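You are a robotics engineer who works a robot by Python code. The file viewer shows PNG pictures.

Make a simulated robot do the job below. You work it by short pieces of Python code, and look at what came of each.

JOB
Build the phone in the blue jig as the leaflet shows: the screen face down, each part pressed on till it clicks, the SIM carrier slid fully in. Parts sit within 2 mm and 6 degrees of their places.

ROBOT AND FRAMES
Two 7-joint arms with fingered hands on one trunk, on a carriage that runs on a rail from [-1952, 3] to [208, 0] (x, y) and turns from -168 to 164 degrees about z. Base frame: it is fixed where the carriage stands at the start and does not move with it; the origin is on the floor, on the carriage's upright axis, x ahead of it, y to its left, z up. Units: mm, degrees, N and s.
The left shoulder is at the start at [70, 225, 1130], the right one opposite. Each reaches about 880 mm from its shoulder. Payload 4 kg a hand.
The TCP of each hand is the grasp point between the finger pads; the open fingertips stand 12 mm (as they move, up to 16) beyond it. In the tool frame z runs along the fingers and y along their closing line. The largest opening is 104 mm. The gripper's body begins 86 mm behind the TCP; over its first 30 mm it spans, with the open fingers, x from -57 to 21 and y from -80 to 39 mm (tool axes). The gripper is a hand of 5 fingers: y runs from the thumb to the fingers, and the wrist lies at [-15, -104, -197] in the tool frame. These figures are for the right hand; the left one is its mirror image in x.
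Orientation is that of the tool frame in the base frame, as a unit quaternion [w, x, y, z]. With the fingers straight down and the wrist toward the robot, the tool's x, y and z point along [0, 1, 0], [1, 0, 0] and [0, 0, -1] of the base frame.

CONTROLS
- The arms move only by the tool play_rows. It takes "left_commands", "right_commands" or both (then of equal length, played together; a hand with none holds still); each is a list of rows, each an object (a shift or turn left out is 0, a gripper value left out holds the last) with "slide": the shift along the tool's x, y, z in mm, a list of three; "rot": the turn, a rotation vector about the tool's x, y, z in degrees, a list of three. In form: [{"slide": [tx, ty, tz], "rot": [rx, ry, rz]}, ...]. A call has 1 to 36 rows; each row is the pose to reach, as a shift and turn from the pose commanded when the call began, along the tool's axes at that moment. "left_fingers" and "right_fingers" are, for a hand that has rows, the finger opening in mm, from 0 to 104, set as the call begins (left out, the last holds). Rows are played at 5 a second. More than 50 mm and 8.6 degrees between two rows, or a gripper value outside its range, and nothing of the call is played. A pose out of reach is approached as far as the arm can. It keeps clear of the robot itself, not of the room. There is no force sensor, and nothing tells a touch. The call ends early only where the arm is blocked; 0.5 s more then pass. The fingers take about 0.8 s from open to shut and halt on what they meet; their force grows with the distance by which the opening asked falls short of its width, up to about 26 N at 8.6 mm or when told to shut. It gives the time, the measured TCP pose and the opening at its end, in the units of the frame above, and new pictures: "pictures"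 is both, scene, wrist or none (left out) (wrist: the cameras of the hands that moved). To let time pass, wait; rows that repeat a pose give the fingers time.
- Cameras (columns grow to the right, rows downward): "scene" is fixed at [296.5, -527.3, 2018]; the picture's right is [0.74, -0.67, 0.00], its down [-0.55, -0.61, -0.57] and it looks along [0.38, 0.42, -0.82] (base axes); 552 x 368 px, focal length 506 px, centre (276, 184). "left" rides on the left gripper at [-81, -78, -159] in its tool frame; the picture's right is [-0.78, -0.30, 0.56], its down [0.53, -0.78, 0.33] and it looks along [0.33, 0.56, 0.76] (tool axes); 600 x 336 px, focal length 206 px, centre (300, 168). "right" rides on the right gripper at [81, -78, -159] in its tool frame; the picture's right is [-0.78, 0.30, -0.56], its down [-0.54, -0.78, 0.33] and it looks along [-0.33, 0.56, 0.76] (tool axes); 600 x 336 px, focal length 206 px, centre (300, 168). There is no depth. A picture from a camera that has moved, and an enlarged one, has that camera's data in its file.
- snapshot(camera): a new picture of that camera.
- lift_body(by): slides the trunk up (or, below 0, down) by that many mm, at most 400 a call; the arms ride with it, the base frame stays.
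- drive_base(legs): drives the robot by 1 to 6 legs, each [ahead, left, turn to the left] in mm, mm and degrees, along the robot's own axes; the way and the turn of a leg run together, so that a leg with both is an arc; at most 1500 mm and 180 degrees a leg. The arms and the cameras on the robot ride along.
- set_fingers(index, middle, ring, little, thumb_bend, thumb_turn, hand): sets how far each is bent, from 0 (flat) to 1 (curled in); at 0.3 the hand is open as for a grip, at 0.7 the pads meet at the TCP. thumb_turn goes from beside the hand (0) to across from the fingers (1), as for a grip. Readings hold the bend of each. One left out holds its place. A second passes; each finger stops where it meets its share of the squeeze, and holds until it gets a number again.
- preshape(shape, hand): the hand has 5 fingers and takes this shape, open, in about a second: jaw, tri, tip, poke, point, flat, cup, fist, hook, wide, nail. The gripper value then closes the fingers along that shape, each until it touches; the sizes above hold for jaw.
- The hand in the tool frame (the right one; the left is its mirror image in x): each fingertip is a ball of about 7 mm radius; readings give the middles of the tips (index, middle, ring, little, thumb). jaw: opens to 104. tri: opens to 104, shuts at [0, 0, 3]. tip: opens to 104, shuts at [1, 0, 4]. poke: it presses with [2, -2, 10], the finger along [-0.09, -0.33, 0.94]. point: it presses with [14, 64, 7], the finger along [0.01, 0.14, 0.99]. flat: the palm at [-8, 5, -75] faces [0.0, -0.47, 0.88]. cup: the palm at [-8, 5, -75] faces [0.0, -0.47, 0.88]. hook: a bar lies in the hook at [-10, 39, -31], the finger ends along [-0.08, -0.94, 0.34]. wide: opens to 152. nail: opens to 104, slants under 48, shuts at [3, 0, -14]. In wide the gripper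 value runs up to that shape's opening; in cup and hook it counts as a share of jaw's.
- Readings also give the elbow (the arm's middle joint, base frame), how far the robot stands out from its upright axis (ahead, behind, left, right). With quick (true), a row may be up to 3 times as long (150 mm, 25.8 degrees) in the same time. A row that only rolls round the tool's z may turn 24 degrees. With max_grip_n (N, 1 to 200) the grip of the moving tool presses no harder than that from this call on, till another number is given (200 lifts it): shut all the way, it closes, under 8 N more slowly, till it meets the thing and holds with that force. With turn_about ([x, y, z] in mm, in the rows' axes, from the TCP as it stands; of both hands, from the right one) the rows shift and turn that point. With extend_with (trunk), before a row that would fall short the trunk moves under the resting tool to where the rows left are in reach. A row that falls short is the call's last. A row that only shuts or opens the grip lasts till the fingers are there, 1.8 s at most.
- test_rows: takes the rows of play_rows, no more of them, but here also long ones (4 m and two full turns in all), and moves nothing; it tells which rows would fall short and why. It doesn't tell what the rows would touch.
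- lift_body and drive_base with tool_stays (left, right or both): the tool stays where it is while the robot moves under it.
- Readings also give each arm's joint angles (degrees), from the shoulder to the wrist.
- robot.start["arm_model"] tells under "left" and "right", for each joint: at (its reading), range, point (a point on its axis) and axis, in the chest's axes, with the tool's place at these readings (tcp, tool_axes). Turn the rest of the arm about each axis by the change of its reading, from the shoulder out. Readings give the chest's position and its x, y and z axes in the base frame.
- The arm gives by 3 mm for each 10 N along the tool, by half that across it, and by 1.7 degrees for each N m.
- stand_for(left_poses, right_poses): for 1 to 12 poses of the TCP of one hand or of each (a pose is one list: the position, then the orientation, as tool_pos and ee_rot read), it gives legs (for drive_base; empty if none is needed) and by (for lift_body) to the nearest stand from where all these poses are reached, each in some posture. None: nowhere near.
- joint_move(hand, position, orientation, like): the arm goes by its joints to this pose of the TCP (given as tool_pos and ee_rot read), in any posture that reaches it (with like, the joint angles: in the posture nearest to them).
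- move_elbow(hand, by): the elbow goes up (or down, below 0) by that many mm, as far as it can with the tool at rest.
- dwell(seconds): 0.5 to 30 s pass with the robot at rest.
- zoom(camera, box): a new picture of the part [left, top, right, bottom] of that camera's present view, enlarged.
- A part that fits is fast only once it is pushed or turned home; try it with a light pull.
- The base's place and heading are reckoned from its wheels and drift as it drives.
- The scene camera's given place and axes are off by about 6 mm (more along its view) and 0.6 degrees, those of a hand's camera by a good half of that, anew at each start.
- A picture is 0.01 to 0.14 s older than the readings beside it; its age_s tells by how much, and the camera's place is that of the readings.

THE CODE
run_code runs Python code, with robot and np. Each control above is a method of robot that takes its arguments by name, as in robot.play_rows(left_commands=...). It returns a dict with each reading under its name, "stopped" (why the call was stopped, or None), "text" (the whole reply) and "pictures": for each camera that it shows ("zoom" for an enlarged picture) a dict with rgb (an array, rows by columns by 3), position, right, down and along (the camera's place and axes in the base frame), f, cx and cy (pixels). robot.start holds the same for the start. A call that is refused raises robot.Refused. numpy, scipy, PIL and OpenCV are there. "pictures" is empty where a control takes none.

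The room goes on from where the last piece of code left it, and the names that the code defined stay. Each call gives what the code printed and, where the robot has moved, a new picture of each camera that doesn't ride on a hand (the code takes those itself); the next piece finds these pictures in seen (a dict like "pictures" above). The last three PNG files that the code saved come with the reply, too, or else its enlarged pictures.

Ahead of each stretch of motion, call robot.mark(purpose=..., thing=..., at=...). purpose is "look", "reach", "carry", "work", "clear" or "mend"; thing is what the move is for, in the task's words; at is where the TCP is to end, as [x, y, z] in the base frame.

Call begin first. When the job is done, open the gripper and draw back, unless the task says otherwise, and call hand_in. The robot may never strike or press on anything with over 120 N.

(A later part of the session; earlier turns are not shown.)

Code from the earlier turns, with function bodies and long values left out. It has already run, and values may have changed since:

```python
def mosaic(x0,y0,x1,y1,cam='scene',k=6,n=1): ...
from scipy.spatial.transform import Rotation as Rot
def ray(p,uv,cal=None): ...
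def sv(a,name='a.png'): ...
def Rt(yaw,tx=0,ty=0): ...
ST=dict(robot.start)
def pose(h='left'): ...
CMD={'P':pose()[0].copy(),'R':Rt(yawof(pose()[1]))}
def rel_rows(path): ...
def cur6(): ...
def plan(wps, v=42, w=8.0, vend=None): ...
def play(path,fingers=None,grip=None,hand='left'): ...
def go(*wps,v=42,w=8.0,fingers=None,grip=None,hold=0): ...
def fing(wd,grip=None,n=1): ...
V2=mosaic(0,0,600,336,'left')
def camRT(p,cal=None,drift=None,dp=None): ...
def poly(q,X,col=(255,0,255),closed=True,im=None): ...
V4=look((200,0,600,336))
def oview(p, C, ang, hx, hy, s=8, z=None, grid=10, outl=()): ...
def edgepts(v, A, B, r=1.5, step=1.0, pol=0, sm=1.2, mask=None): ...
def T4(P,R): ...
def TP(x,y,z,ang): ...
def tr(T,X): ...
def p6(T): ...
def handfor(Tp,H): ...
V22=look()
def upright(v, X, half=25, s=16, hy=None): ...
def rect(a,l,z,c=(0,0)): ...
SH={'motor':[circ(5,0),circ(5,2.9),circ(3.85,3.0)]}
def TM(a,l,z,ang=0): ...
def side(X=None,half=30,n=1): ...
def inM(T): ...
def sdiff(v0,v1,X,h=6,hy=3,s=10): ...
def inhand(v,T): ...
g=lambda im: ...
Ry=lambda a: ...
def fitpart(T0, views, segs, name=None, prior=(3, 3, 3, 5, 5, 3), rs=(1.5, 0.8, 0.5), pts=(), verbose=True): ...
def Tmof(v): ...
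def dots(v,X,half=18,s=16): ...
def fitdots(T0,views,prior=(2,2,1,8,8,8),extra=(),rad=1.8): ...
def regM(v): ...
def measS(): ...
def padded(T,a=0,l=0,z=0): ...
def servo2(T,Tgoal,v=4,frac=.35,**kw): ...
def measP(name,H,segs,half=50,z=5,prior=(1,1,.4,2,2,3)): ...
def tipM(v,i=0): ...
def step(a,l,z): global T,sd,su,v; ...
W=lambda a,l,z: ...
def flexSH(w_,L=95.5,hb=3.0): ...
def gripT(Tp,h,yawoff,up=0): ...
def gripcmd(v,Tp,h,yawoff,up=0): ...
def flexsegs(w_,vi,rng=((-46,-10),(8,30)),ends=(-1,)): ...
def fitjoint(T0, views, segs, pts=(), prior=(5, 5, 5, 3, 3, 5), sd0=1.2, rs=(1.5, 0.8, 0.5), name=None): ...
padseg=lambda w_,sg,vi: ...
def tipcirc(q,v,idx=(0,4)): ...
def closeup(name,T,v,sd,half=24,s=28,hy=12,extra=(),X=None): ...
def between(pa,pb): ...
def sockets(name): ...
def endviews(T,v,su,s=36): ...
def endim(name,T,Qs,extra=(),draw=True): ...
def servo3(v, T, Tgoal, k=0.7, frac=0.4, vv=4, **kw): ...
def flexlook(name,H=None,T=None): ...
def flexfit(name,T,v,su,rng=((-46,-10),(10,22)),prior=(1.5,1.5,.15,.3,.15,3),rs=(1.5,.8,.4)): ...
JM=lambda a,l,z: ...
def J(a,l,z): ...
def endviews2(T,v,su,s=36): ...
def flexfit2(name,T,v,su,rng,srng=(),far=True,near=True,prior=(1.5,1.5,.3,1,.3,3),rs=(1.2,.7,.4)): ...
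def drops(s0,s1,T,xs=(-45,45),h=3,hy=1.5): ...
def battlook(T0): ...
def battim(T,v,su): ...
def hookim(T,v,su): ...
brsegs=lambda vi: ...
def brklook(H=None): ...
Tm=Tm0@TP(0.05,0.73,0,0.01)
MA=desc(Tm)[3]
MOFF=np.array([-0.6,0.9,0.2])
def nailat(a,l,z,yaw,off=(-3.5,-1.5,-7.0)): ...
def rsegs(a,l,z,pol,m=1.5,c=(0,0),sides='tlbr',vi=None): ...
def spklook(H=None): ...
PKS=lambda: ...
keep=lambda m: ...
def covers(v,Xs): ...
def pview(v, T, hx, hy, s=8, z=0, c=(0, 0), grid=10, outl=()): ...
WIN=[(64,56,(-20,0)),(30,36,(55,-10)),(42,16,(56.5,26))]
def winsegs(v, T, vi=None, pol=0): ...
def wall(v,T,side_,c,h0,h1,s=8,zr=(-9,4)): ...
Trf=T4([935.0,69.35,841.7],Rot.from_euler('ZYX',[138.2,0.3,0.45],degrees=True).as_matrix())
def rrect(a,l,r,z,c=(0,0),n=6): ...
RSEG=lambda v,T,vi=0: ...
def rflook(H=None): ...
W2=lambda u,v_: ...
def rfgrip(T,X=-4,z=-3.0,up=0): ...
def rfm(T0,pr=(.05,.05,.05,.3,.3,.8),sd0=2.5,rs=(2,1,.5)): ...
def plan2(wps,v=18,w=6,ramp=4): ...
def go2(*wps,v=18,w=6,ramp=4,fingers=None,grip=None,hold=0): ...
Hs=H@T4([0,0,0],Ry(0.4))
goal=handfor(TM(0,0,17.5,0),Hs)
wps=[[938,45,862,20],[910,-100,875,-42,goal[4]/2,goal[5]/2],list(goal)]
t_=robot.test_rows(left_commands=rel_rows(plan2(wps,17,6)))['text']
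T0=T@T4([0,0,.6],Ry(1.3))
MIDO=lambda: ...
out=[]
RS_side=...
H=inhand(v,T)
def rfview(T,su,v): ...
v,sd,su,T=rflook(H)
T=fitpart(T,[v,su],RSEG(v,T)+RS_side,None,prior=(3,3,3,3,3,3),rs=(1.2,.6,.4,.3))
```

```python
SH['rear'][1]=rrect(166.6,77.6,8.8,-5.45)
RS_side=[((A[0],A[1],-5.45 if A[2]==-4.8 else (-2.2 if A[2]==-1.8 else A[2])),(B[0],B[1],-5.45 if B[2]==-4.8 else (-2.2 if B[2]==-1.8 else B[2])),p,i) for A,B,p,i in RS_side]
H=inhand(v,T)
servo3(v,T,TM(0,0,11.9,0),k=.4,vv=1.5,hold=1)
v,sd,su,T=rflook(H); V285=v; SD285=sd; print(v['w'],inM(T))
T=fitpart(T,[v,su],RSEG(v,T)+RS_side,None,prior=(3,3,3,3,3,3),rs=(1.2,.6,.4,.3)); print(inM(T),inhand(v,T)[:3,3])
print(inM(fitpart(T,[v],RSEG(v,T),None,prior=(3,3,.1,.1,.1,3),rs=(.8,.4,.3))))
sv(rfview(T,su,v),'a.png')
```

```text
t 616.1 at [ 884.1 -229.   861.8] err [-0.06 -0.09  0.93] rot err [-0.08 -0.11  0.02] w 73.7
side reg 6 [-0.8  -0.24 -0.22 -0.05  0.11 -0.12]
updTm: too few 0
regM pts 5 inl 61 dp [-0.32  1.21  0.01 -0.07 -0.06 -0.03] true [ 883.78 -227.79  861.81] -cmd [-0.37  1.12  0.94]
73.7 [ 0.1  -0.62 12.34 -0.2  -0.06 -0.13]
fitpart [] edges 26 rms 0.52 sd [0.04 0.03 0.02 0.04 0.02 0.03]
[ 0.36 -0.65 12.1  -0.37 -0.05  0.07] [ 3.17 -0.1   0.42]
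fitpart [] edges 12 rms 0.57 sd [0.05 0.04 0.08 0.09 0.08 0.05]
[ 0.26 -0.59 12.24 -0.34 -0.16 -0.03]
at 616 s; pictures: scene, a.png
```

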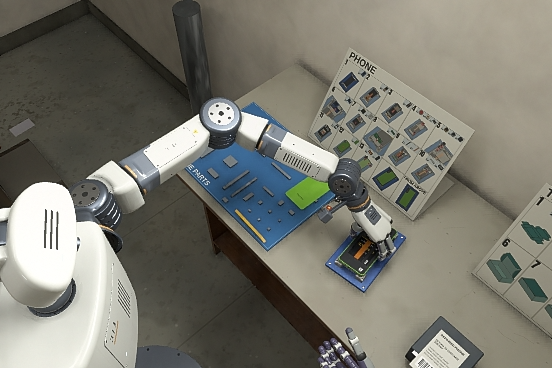

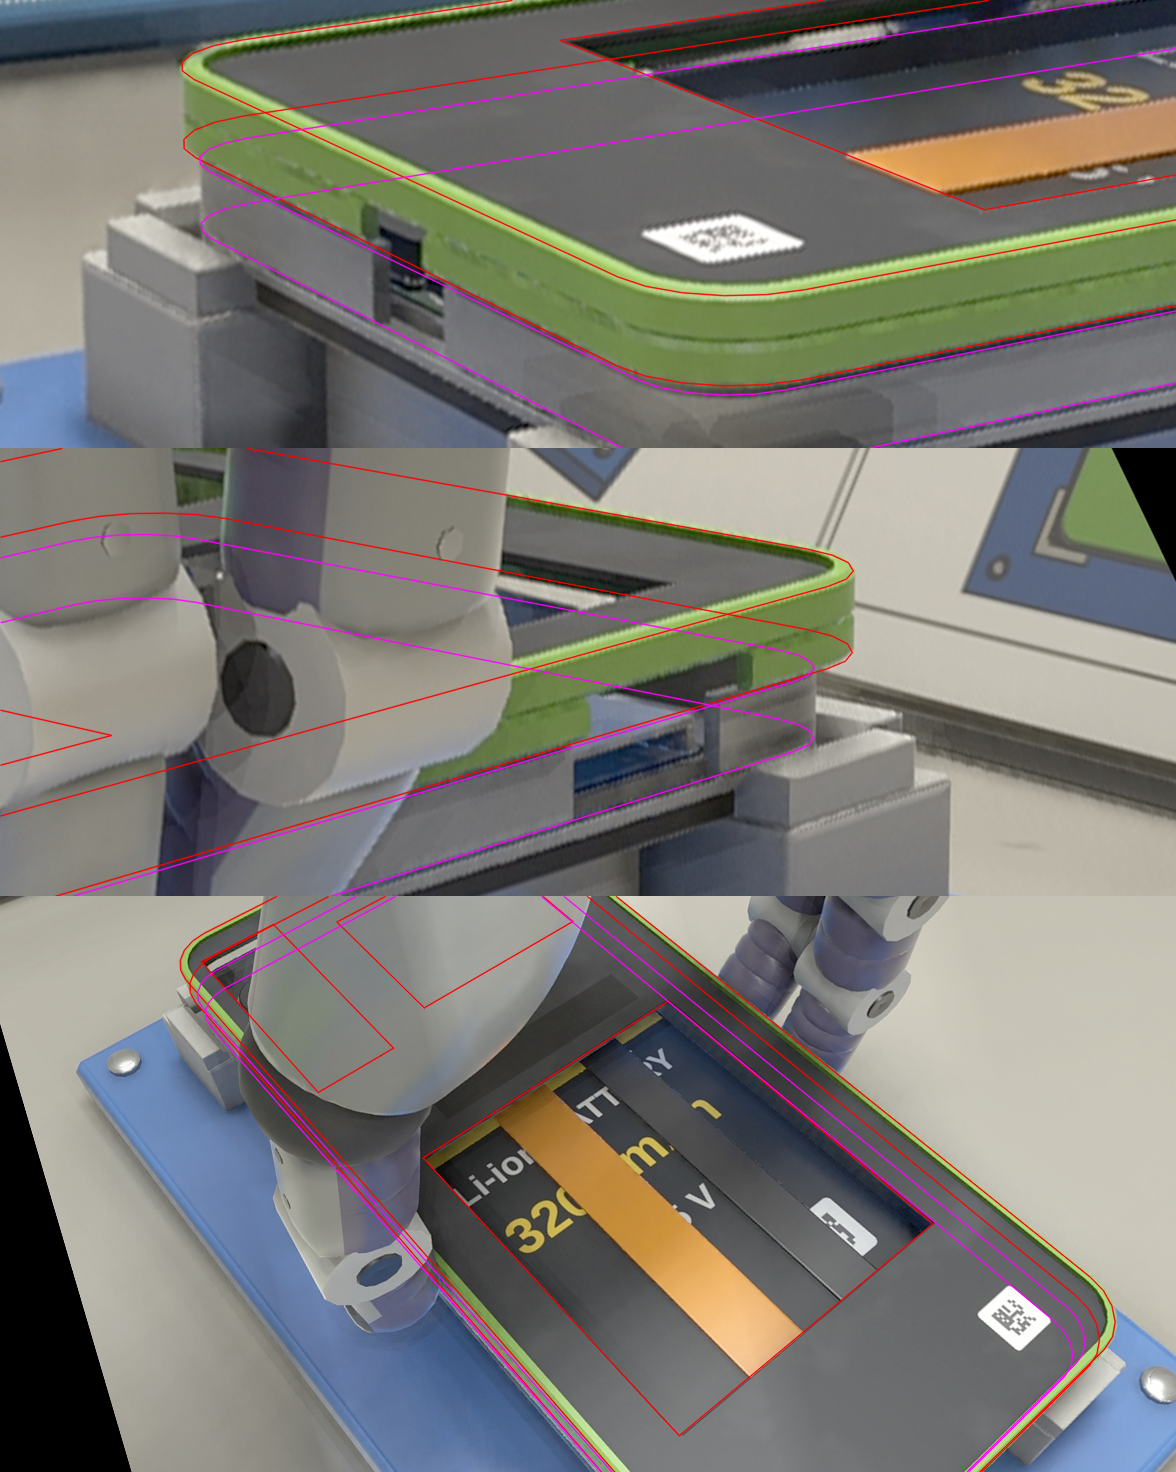

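```python
H=inhand(v,T); c=cur6(); w1=c+JM(-0.35,0.62,-0.5); w1[3]+=0.38; w2=w1+JM(0,0,-1.5)
go(list(w1),list(w2),v=0.6,w=1,hold=1)
v,sd,su,T=rflook(H); V286=v; SD286=sd; print(v['w'],inM(T))
T=fitpart(T,[v,su],RSEG(v,T)+RS_side,None,prior=(3,3,3,3,3,3),rs=(1.2,.6,.4,.3)); print(inM(T),inhand(v,T)[:3,3])
print(inM(fitpart(T,[v],RSEG(v,T),None,prior=(3,3,.1,.1,.1,3),rs=(.8,.4,.3))))
sv(rfview(T,su,v),'a.png')
```

```text
t 617.6 at [ 884.2 -227.3  858.3] err [ 0.48  1.05 -0.57] rot err [-0.08 -0.11 -0.36] w 75.6
side reg 7 [-0.7  -0.14 -0.16 -0.06  0.11 -0.11]
updTm: too few 0
regM pts 6 inl 72 dp [-0.88  0.54  1.26  0.02 -0.    0.09] true [ 883.32 -226.76  859.56] -cmd [-0.4   1.59  0.7 ]
75.6 [ 0.05  0.45  9.85 -0.26 -0.    0.16]
fitpart [] edges 24 rms 0.49 sd [0.03 0.03 0.02 0.04 0.02 0.03]
[-0.18  0.17  9.48 -0.04 -0.73 -0.41] [2.93 0.18 0.79]
fitpart [] edges 11 rms 0.57 sd [0.05 0.05 0.08 0.09 0.08 0.06]
[-0.19  0.28  9.58 -0.01 -0.73 -0.49]
at 618 s; pictures: scene, a.png
```

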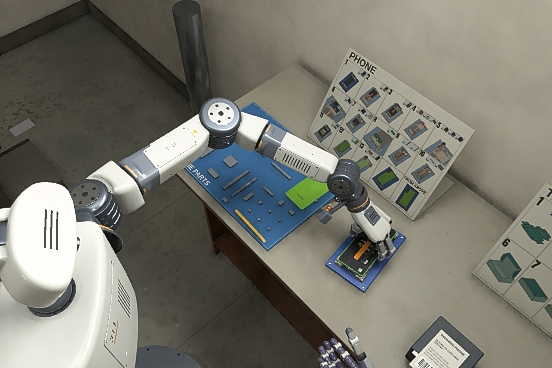

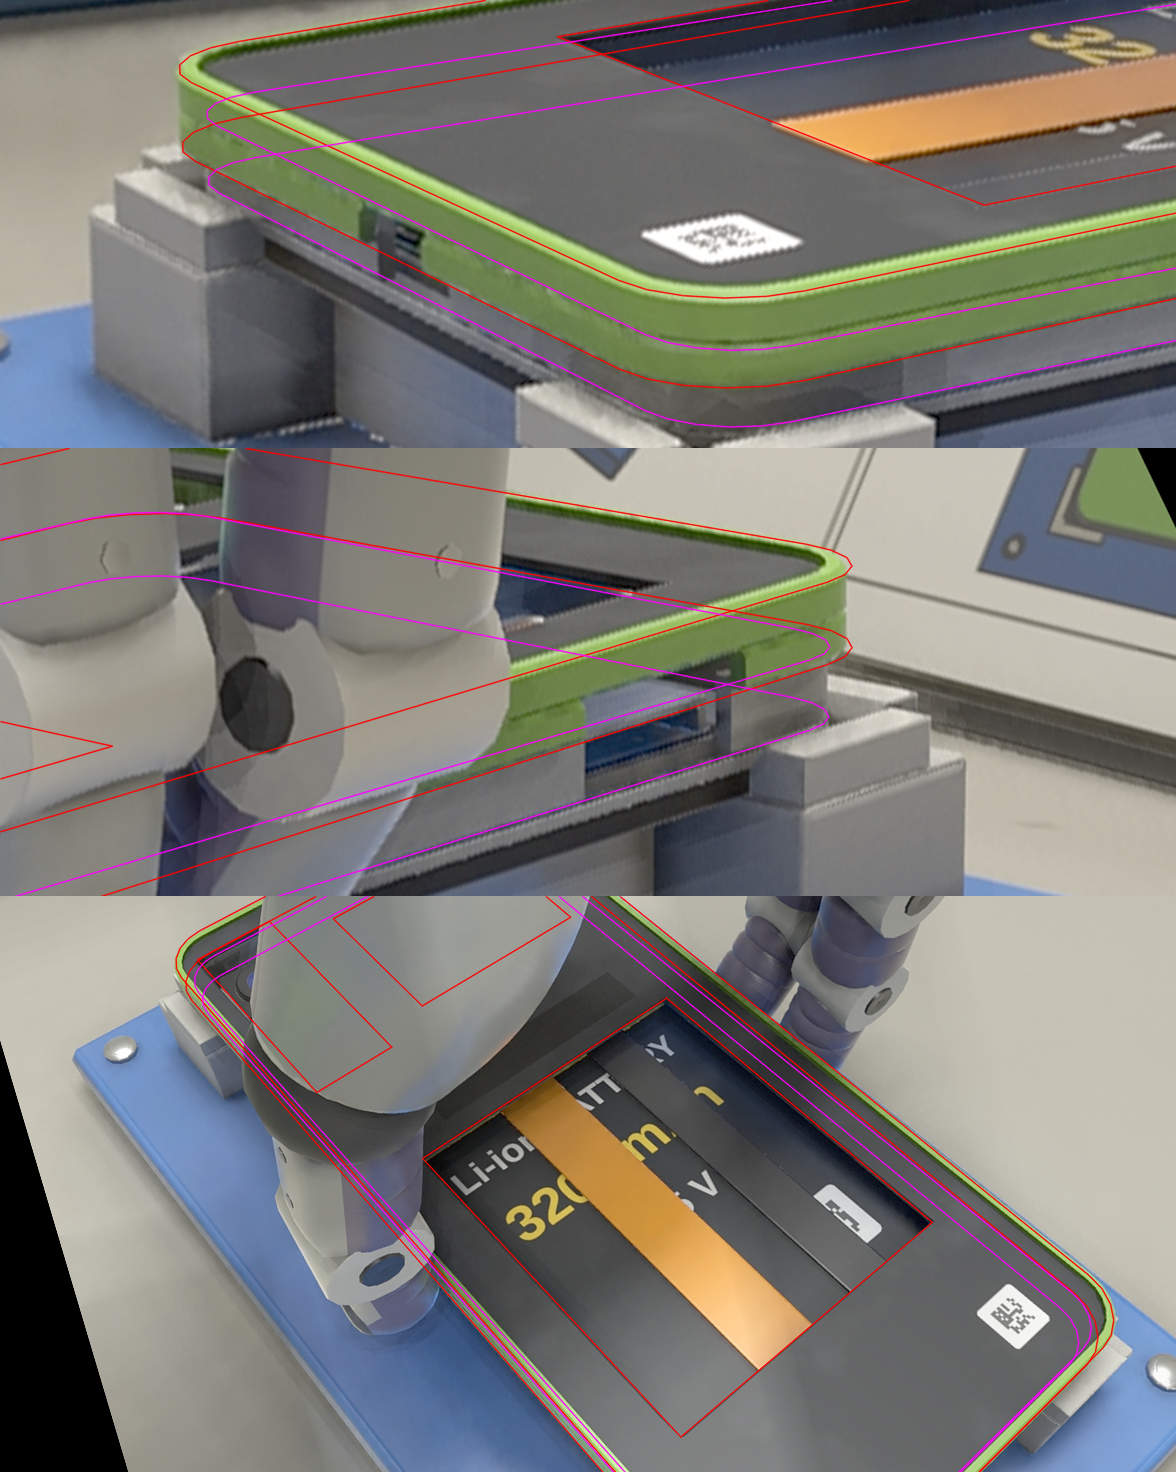

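```python
H=inhand(v,T); c=cur6(); w1=c+JM(0.5,-0.55,-0.5); w2=w1+JM(0,0,-0.9)
go(list(w1),list(w2),v=0.6,w=1,hold=1)
v,sd,su,T=rflook(H); V287=v; SD287=sd; print(v['w'],inM(T))
T=fitpart(T,[v,su],RSEG(v,T)+RS_side,None,prior=(3,3,3,3,3,3),rs=(1.2,.6,.4,.3)); print(inM(T),inhand(v,T)[:3,3])
print(inM(fitpart(T,[v],RSEG(v,T),None,prior=(3,3,.1,.1,.1,3),rs=(.8,.4,.3))))
sv(rfview(T,su,v),'a.png')
```

```text
t 618.9 at [ 882.8 -227.4  857.6] err [-1.49  1.43  0.13] rot err [-0.08 -0.11 -0.36] w 76.2
side reg 7 [-0.75 -0.12 -0.22 -0.05  0.11 -0.12]
updTm: too few 0
regM pts 6 inl 64 dp [ 0.34 -0.    0.38  0.01  0.02  0.06] true [ 883.14 -227.4   857.98] -cmd [-1.15  1.43  0.51]
76.2 [-0.44 -0.44  7.89 -0.07 -0.7  -0.41]
fitpart [] edges 24 rms 0.50 sd [0.03 0.03 0.02 0.04 0.02 0.03]
[-0.31 -0.26  8.15 -0.15 -0.66 -0.28] [3.07 0.   0.53]
fitpart [] edges 10 rms 0.54 sd [0.05 0.05 0.08 0.09 0.08 0.06]
[-0.38 -0.17  8.28 -0.13 -0.73 -0.4 ]
at 619 s; pictures: scene, a.png
```

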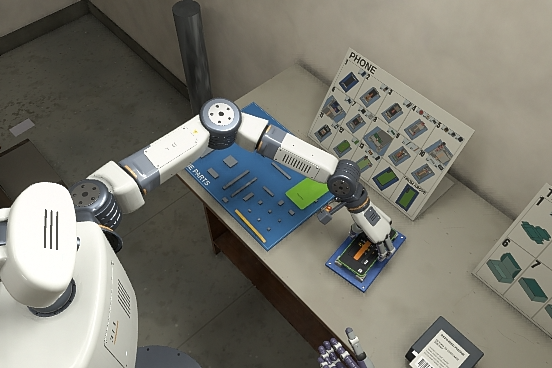

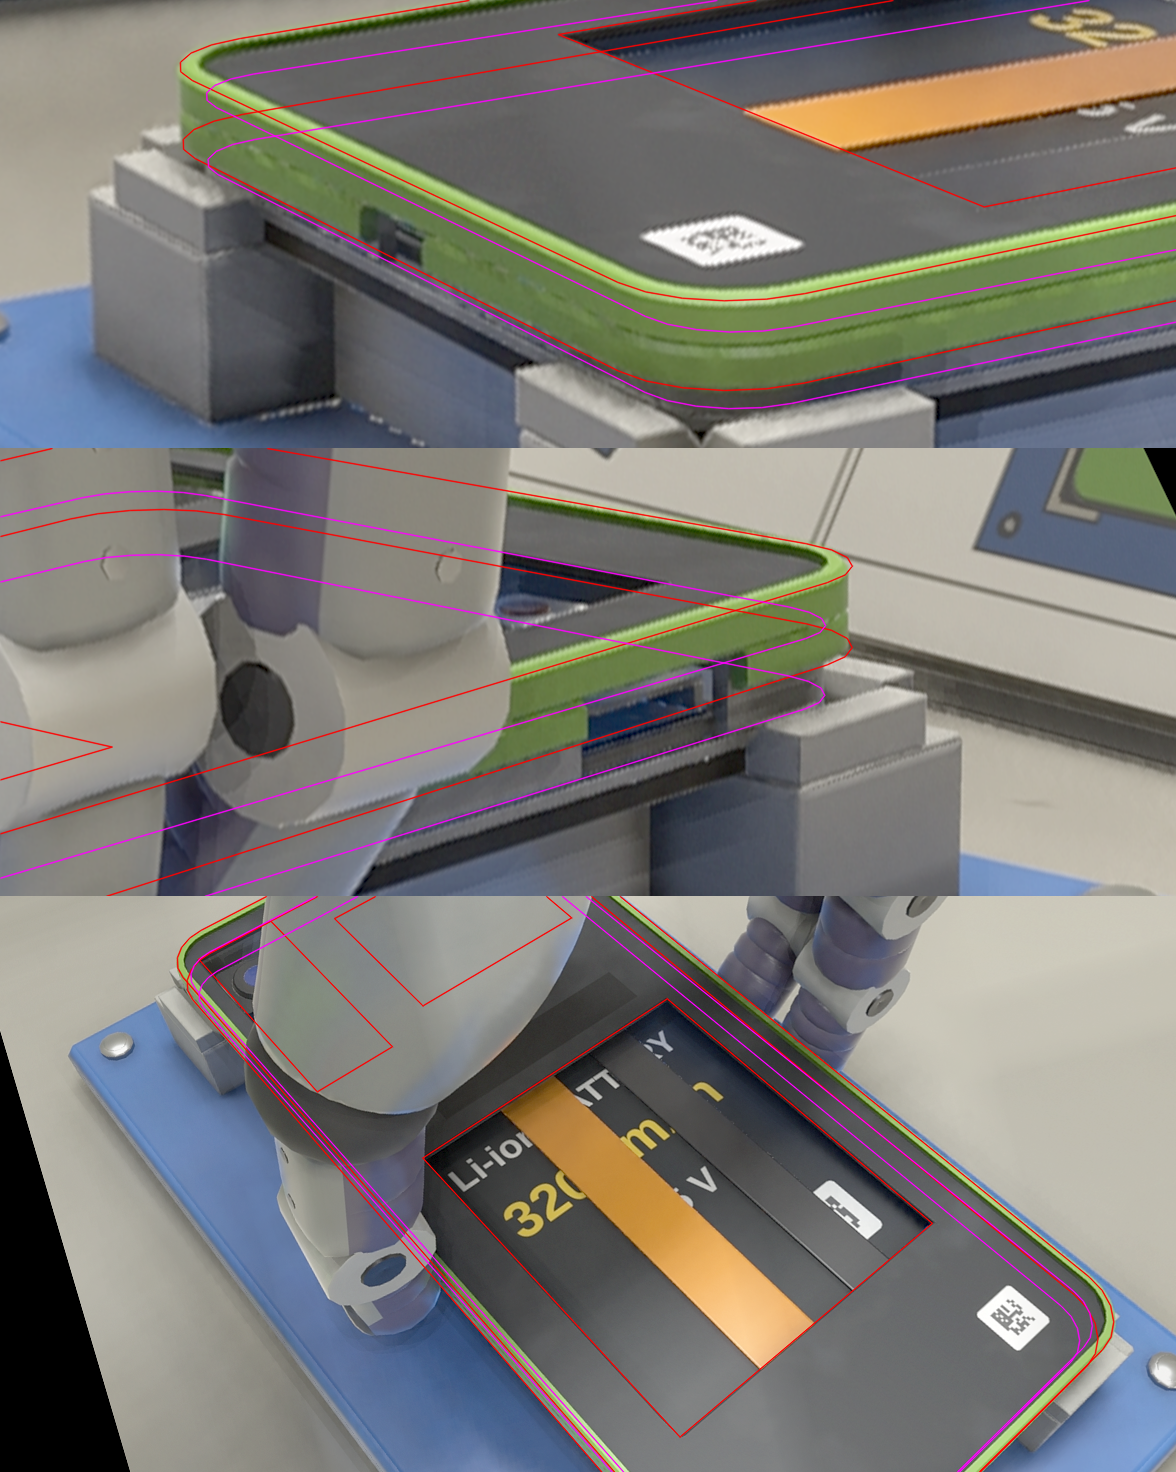

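```python
robot.mark(purpose='clear',thing='rear frame',at=list(CMD['P']+[0,0,17]))
fing(87,6,n=2)
c=cur6(); w1=c+JM(2,0,19); w1[4:]=0
go(list(w1),v=7,hold=0)
v,sd,su,_=rflook(); V288=v; SD288=sd; print(v['w'])
T=fitpart(T,[v,su],RSEG(v,T)+RS_side,None,prior=(3,3,3,3,3,3),rs=(1.2,.6,.4,.3)); print(inM(T)); T288=T
sv(rfview(T,su,v),'a.png')
```

```text
w 88.1 [[-8.9, 51.6, 3.6], [8.8, 50.3, 4.1], [25.0, -6.1, -55.6], [37.2, -7.3, -64.6], [0.3, -51.4, 2.7]] [-1.59  1.53 -0.17]
t 621.7 at [ 884.6 -230.   875.8] err [-1.7  -1.48 -0.66] rot err [ 0.01 -0.11  0.22] w 88.1
side reg 7 [-0.78 -0.24 -0.2  -0.06  0.1  -0.11]
updTm: too few 0
regM pts 6 inl 65 dp [ 1.51  2.33  0.67 -0.07  0.13 -0.02] true [ 886.11 -227.67  876.47] -cmd [-0.19  0.85  0.01]
88.1
fitpart [] edges 26 rms 0.52 sd [0.03 0.03 0.02 0.04 0.02 0.03]
[-0.18  0.16  7.95  0.04 -0.12  0.12]
at 622 s; pictures: scene, a.png
```

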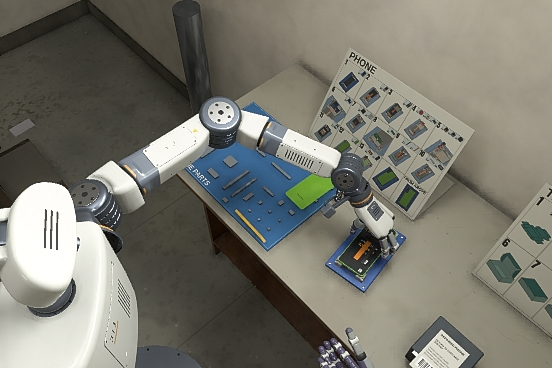

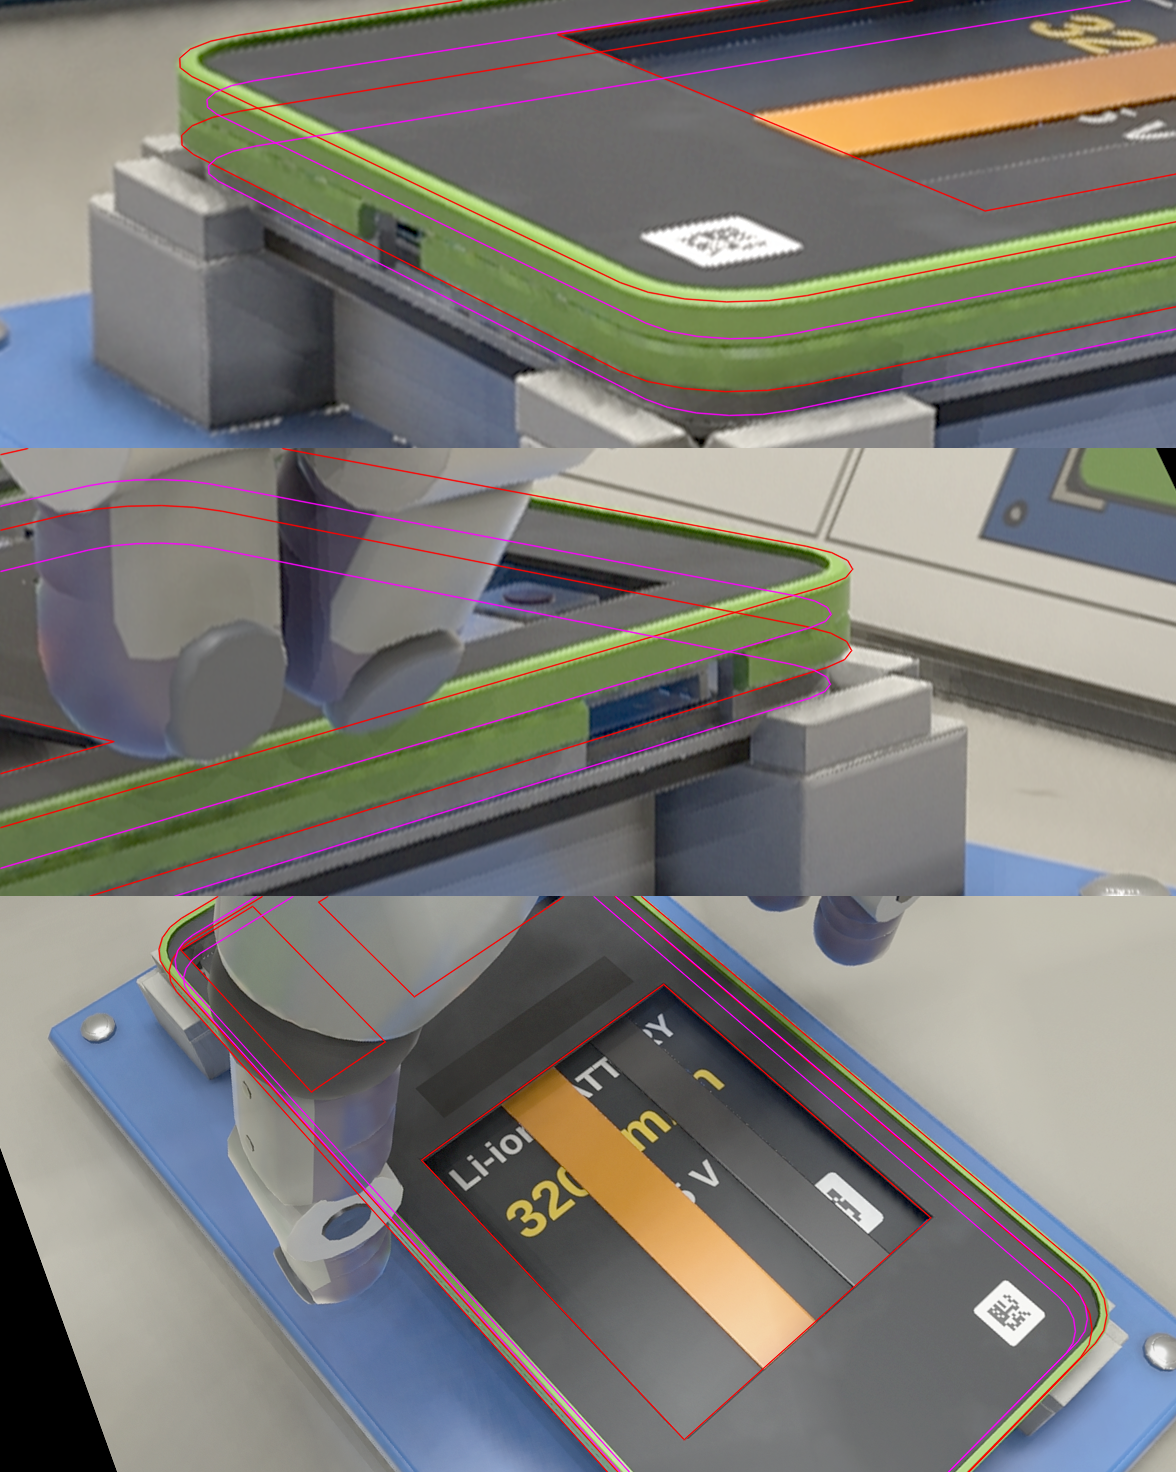

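```python
def triat(a,l,z,yaw,tx=0): return np.r_[TM(a,l,z)[:3,3]-Rt(yaw,tx)@np.array([0,-0.4,3.6])-MOFF,yaw,tx,0]
yw_=MA-90; p=triat(0,0,7.95+7+4,yw_)
robot.mark(purpose='work',thing='rear frame',at=list(triat(0,0,6.75+7,yw_)[:3]))
go(list(p+[0,0,2,0,0,0]),list(p),v=1.5,fingers=50,grip=26,hold=2)
v,sd,su,_=rflook(); V289=v; SD289=sd; print(v['w'],[tipM(v,i) for i in(0,1,4)])
sv(rfview(T,su,v),'a.png')
```

```text
t 623.4 at [ 885.1 -228.5  872.2] err [-2.04 -0.52  0.47] rot err [ 0.02 -0.23 -0.09] w 49.5
side reg 7 [-0.7  -0.14 -0.17 -0.06  0.11 -0.11]
updTm: too few 0
regM pts 5 inl 61 dp [ 0.74  2.03  0.27 -0.07  0.11 -0.02] true [ 885.84 -226.47  872.47] -cmd [-1.3   1.52  0.74]
49.5 [array([ -9.26, -31.18,  19.97]), array([  7.84, -31.61,  19.13]), array([-0.14, 33.2 , 20.27])]
at 623 s; pictures: scene, a.png
```

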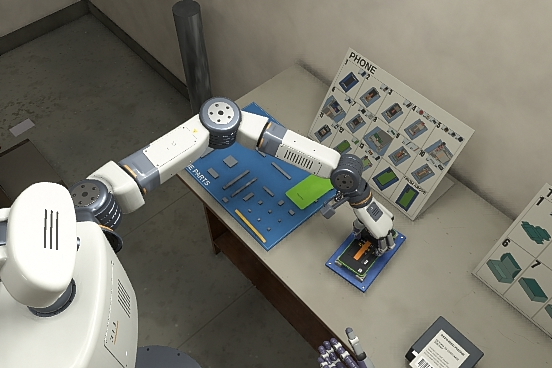

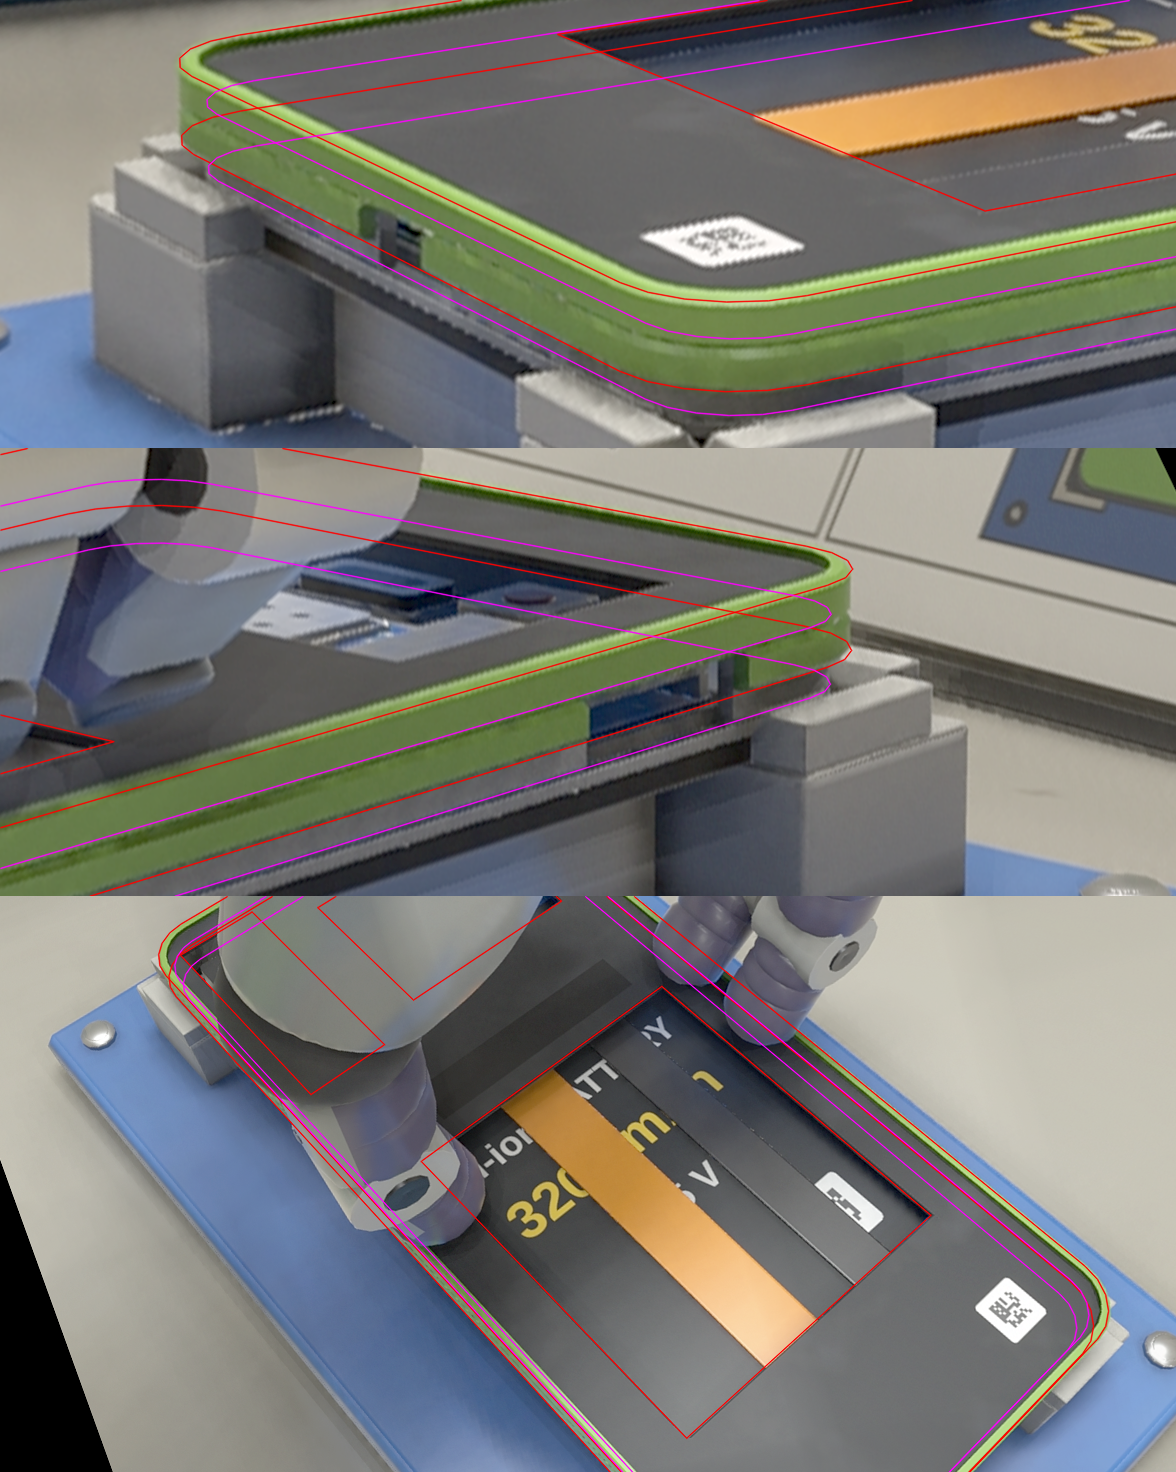

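```python
c=cur6(); w1=c+JM(0.4,-0.9,-4.5); w2=w1+JM(0,0,-9.5)
go(list(w1),list(w2),v=2.2,hold=2)
v,sd,su,_=rflook(); V290=v; SD290=sd; print(v['w'],[tipM(v,i) for i in(0,1,4)])
CORN=[(-79,35,0),(-71,-24,0),(-79,-35,0),(79,-35,0),(70,-28,0),(79,35,0)]
print([sdiff(SD288,sd,tr(T288,np.array(p,float)),4,1.8) for p in CORN])
T=fitpart(T@TP(0,0,-1,0),[v,su],RSEG(v,T)+RS_side,None,prior=(3,3,3,3,3,3),rs=(1.2,.6,.4,.3)); print(inM(T))
sv(rfview(T,su,v),'a.png')
```

```text
t 625.9 at [ 887.4 -229.4  867.9] err [-0.24 -0.57 10.17] rot err [ 0.03 -0.46  0.02] w 50.2
side reg 7 [-2.01  0.6   0.81 -0.09  0.02 -0.1 ]
updTm: too few 0
regM pts 5 inl 64 dp [ 0.04  0.98  0.36 -0.09  0.11 -0.  ] true [ 887.44 -228.42  868.26] -cmd [-0.2   0.41 10.53]
50.2 [array([ -8.16, -34.66,  15.15]), array([  9.24, -33.75,  14.98]), array([ 1.91, 32.75, 14.85])]
[array([0.24, 1.23, 0.99]), array([0.3 , 1.12, 1.  ]), array([0.31, 1.1 , 1.  ]), array([0.24, 1.13, 0.99]), array([0.34, 1.12, 0.99]), None]
fitpart [] edges 26 rms 0.56 sd [0.03 0.03 0.03 0.04 0.02 0.03]
[-0.13 -0.1   6.78 -0.04 -0.13 -0.02]
at 626 s; pictures: scene, a.png
```

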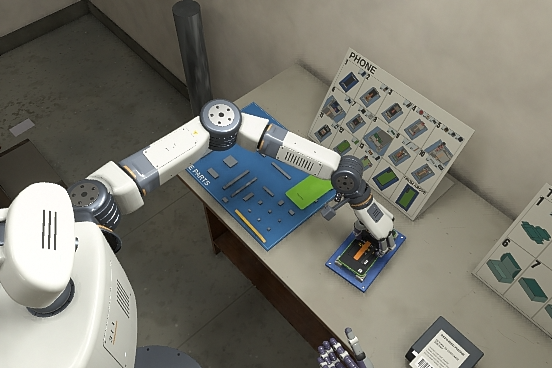

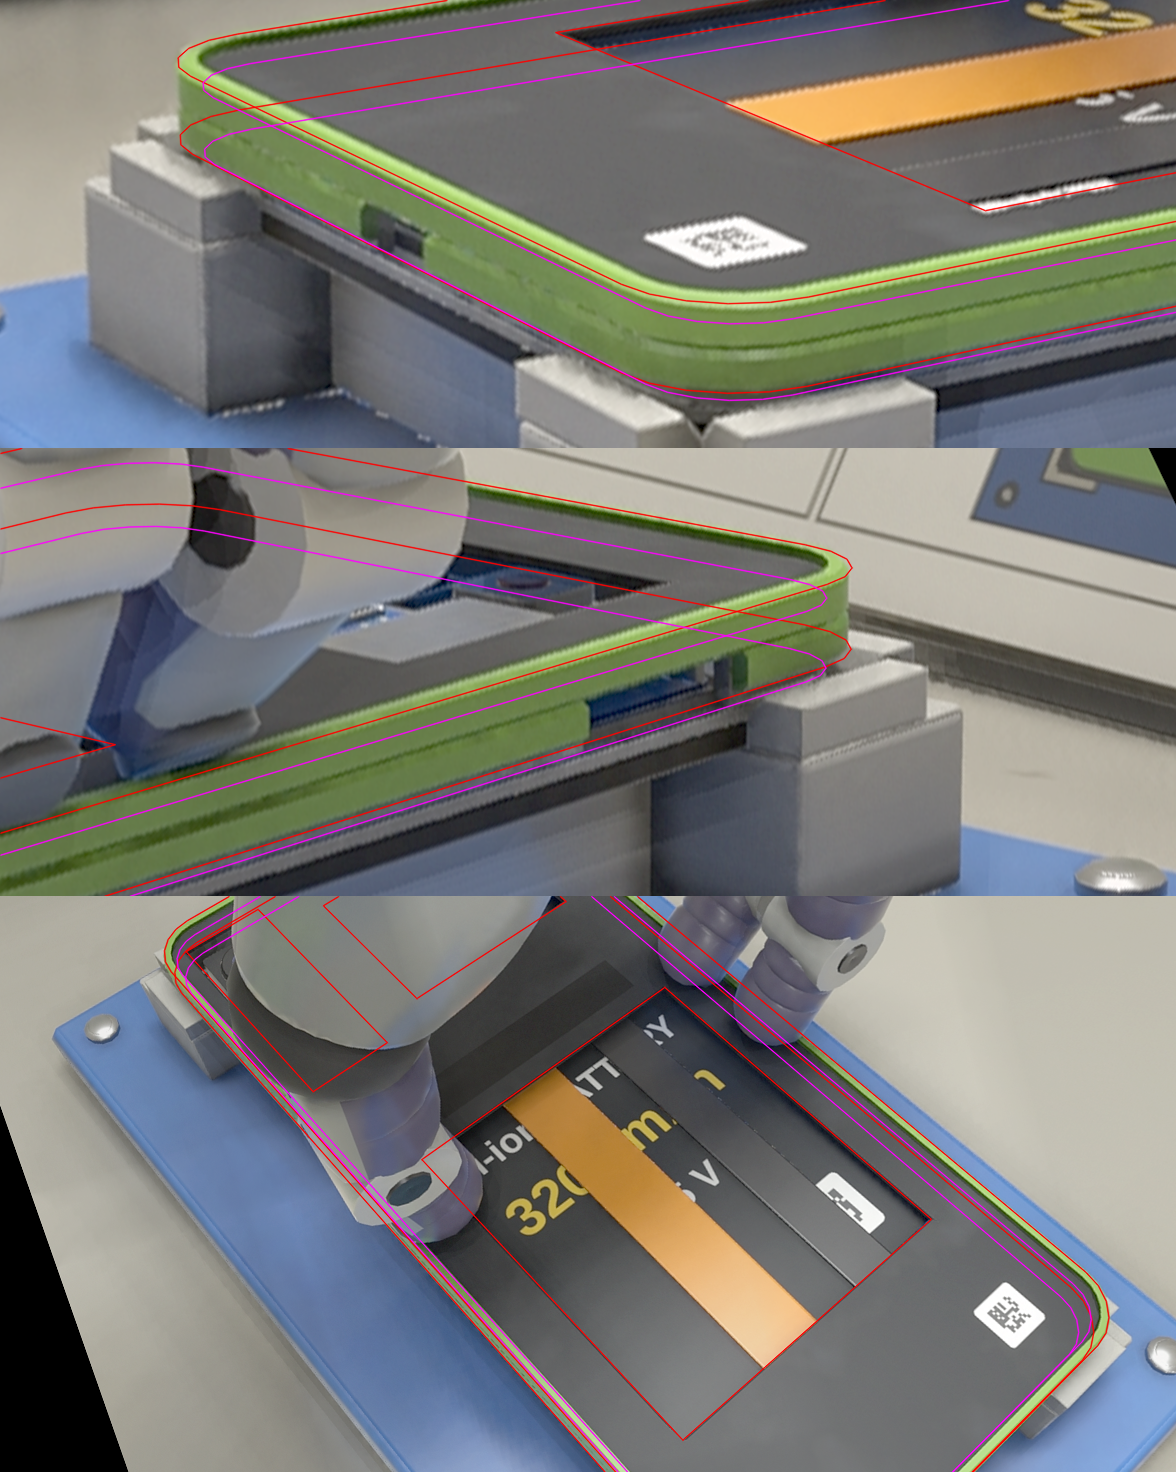

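```python
c=cur6(); w1=c+JM(0,0,14); w2=c+JM(4,12,34)
robot.mark(purpose='clear',thing='rear frame',at=list(w2[:3]))
go(list(w1),list(w2),v=9)
v,sd,su,_=rflook(); V291=v; SD291=sd
print([sdiff(SD288,sd,tr(T288,np.array(p,float)),4,1.8) for p in CORN])
T=fitpart(T,[v,su],RSEG(v,T)+RS_side,None,prior=(3,3,3,3,3,3),rs=(1.2,.6,.4,.3)); print(inM(T)); BF=np.linalg.inv(Tm)@T
sv(rfview(T,su,v),'a.png')
ms=mosaic(255,140,365,235,'scene',n=2); MS291=ms
sv(g(oview(ms,[928,10,836.4],90,95,105,6.5,grid=20)),'b.png')
s5=side(np.array([925,10,835.]),130); SD292=s5
sv(g(upright(s5,[925,10,836],100,7.4,25)['rgb']),'c.png')
```

```text
t 627.6 at [ 887.9 -215.9  892.3] err [-2.04  0.44  0.59] rot err [ 0.12 -0.11 -0.09] w 50.1
side reg 7 [-0.79 -0.13  0.06 -0.06  0.1  -0.11]
updTm: too few 0
regM pts 7 inl 68 dp [ 0.91  1.04 -0.31 -0.13  0.1  -0.03] true [ 888.81 -214.86  891.99] -cmd [-1.14  1.48  0.28]
[array([0.29, 1.14, 0.99]), array([0.32, 1.13, 0.99]), array([0.32, 1.12, 1.  ]), array([0.27, 1.14, 0.99]), array([0.38, 1.12, 0.99]), None]
fitpart [] edges 28 rms 0.55 sd [0.03 0.03 0.02 0.04 0.02 0.03]
[ 0.09  0.01  6.77  0.03 -0.1   0.13]
side reg 7 [-0.78 -0.14  0.06 -0.06  0.1  -0.11]
at 628 s; pictures: scene, a.png, b.png, c.png
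```

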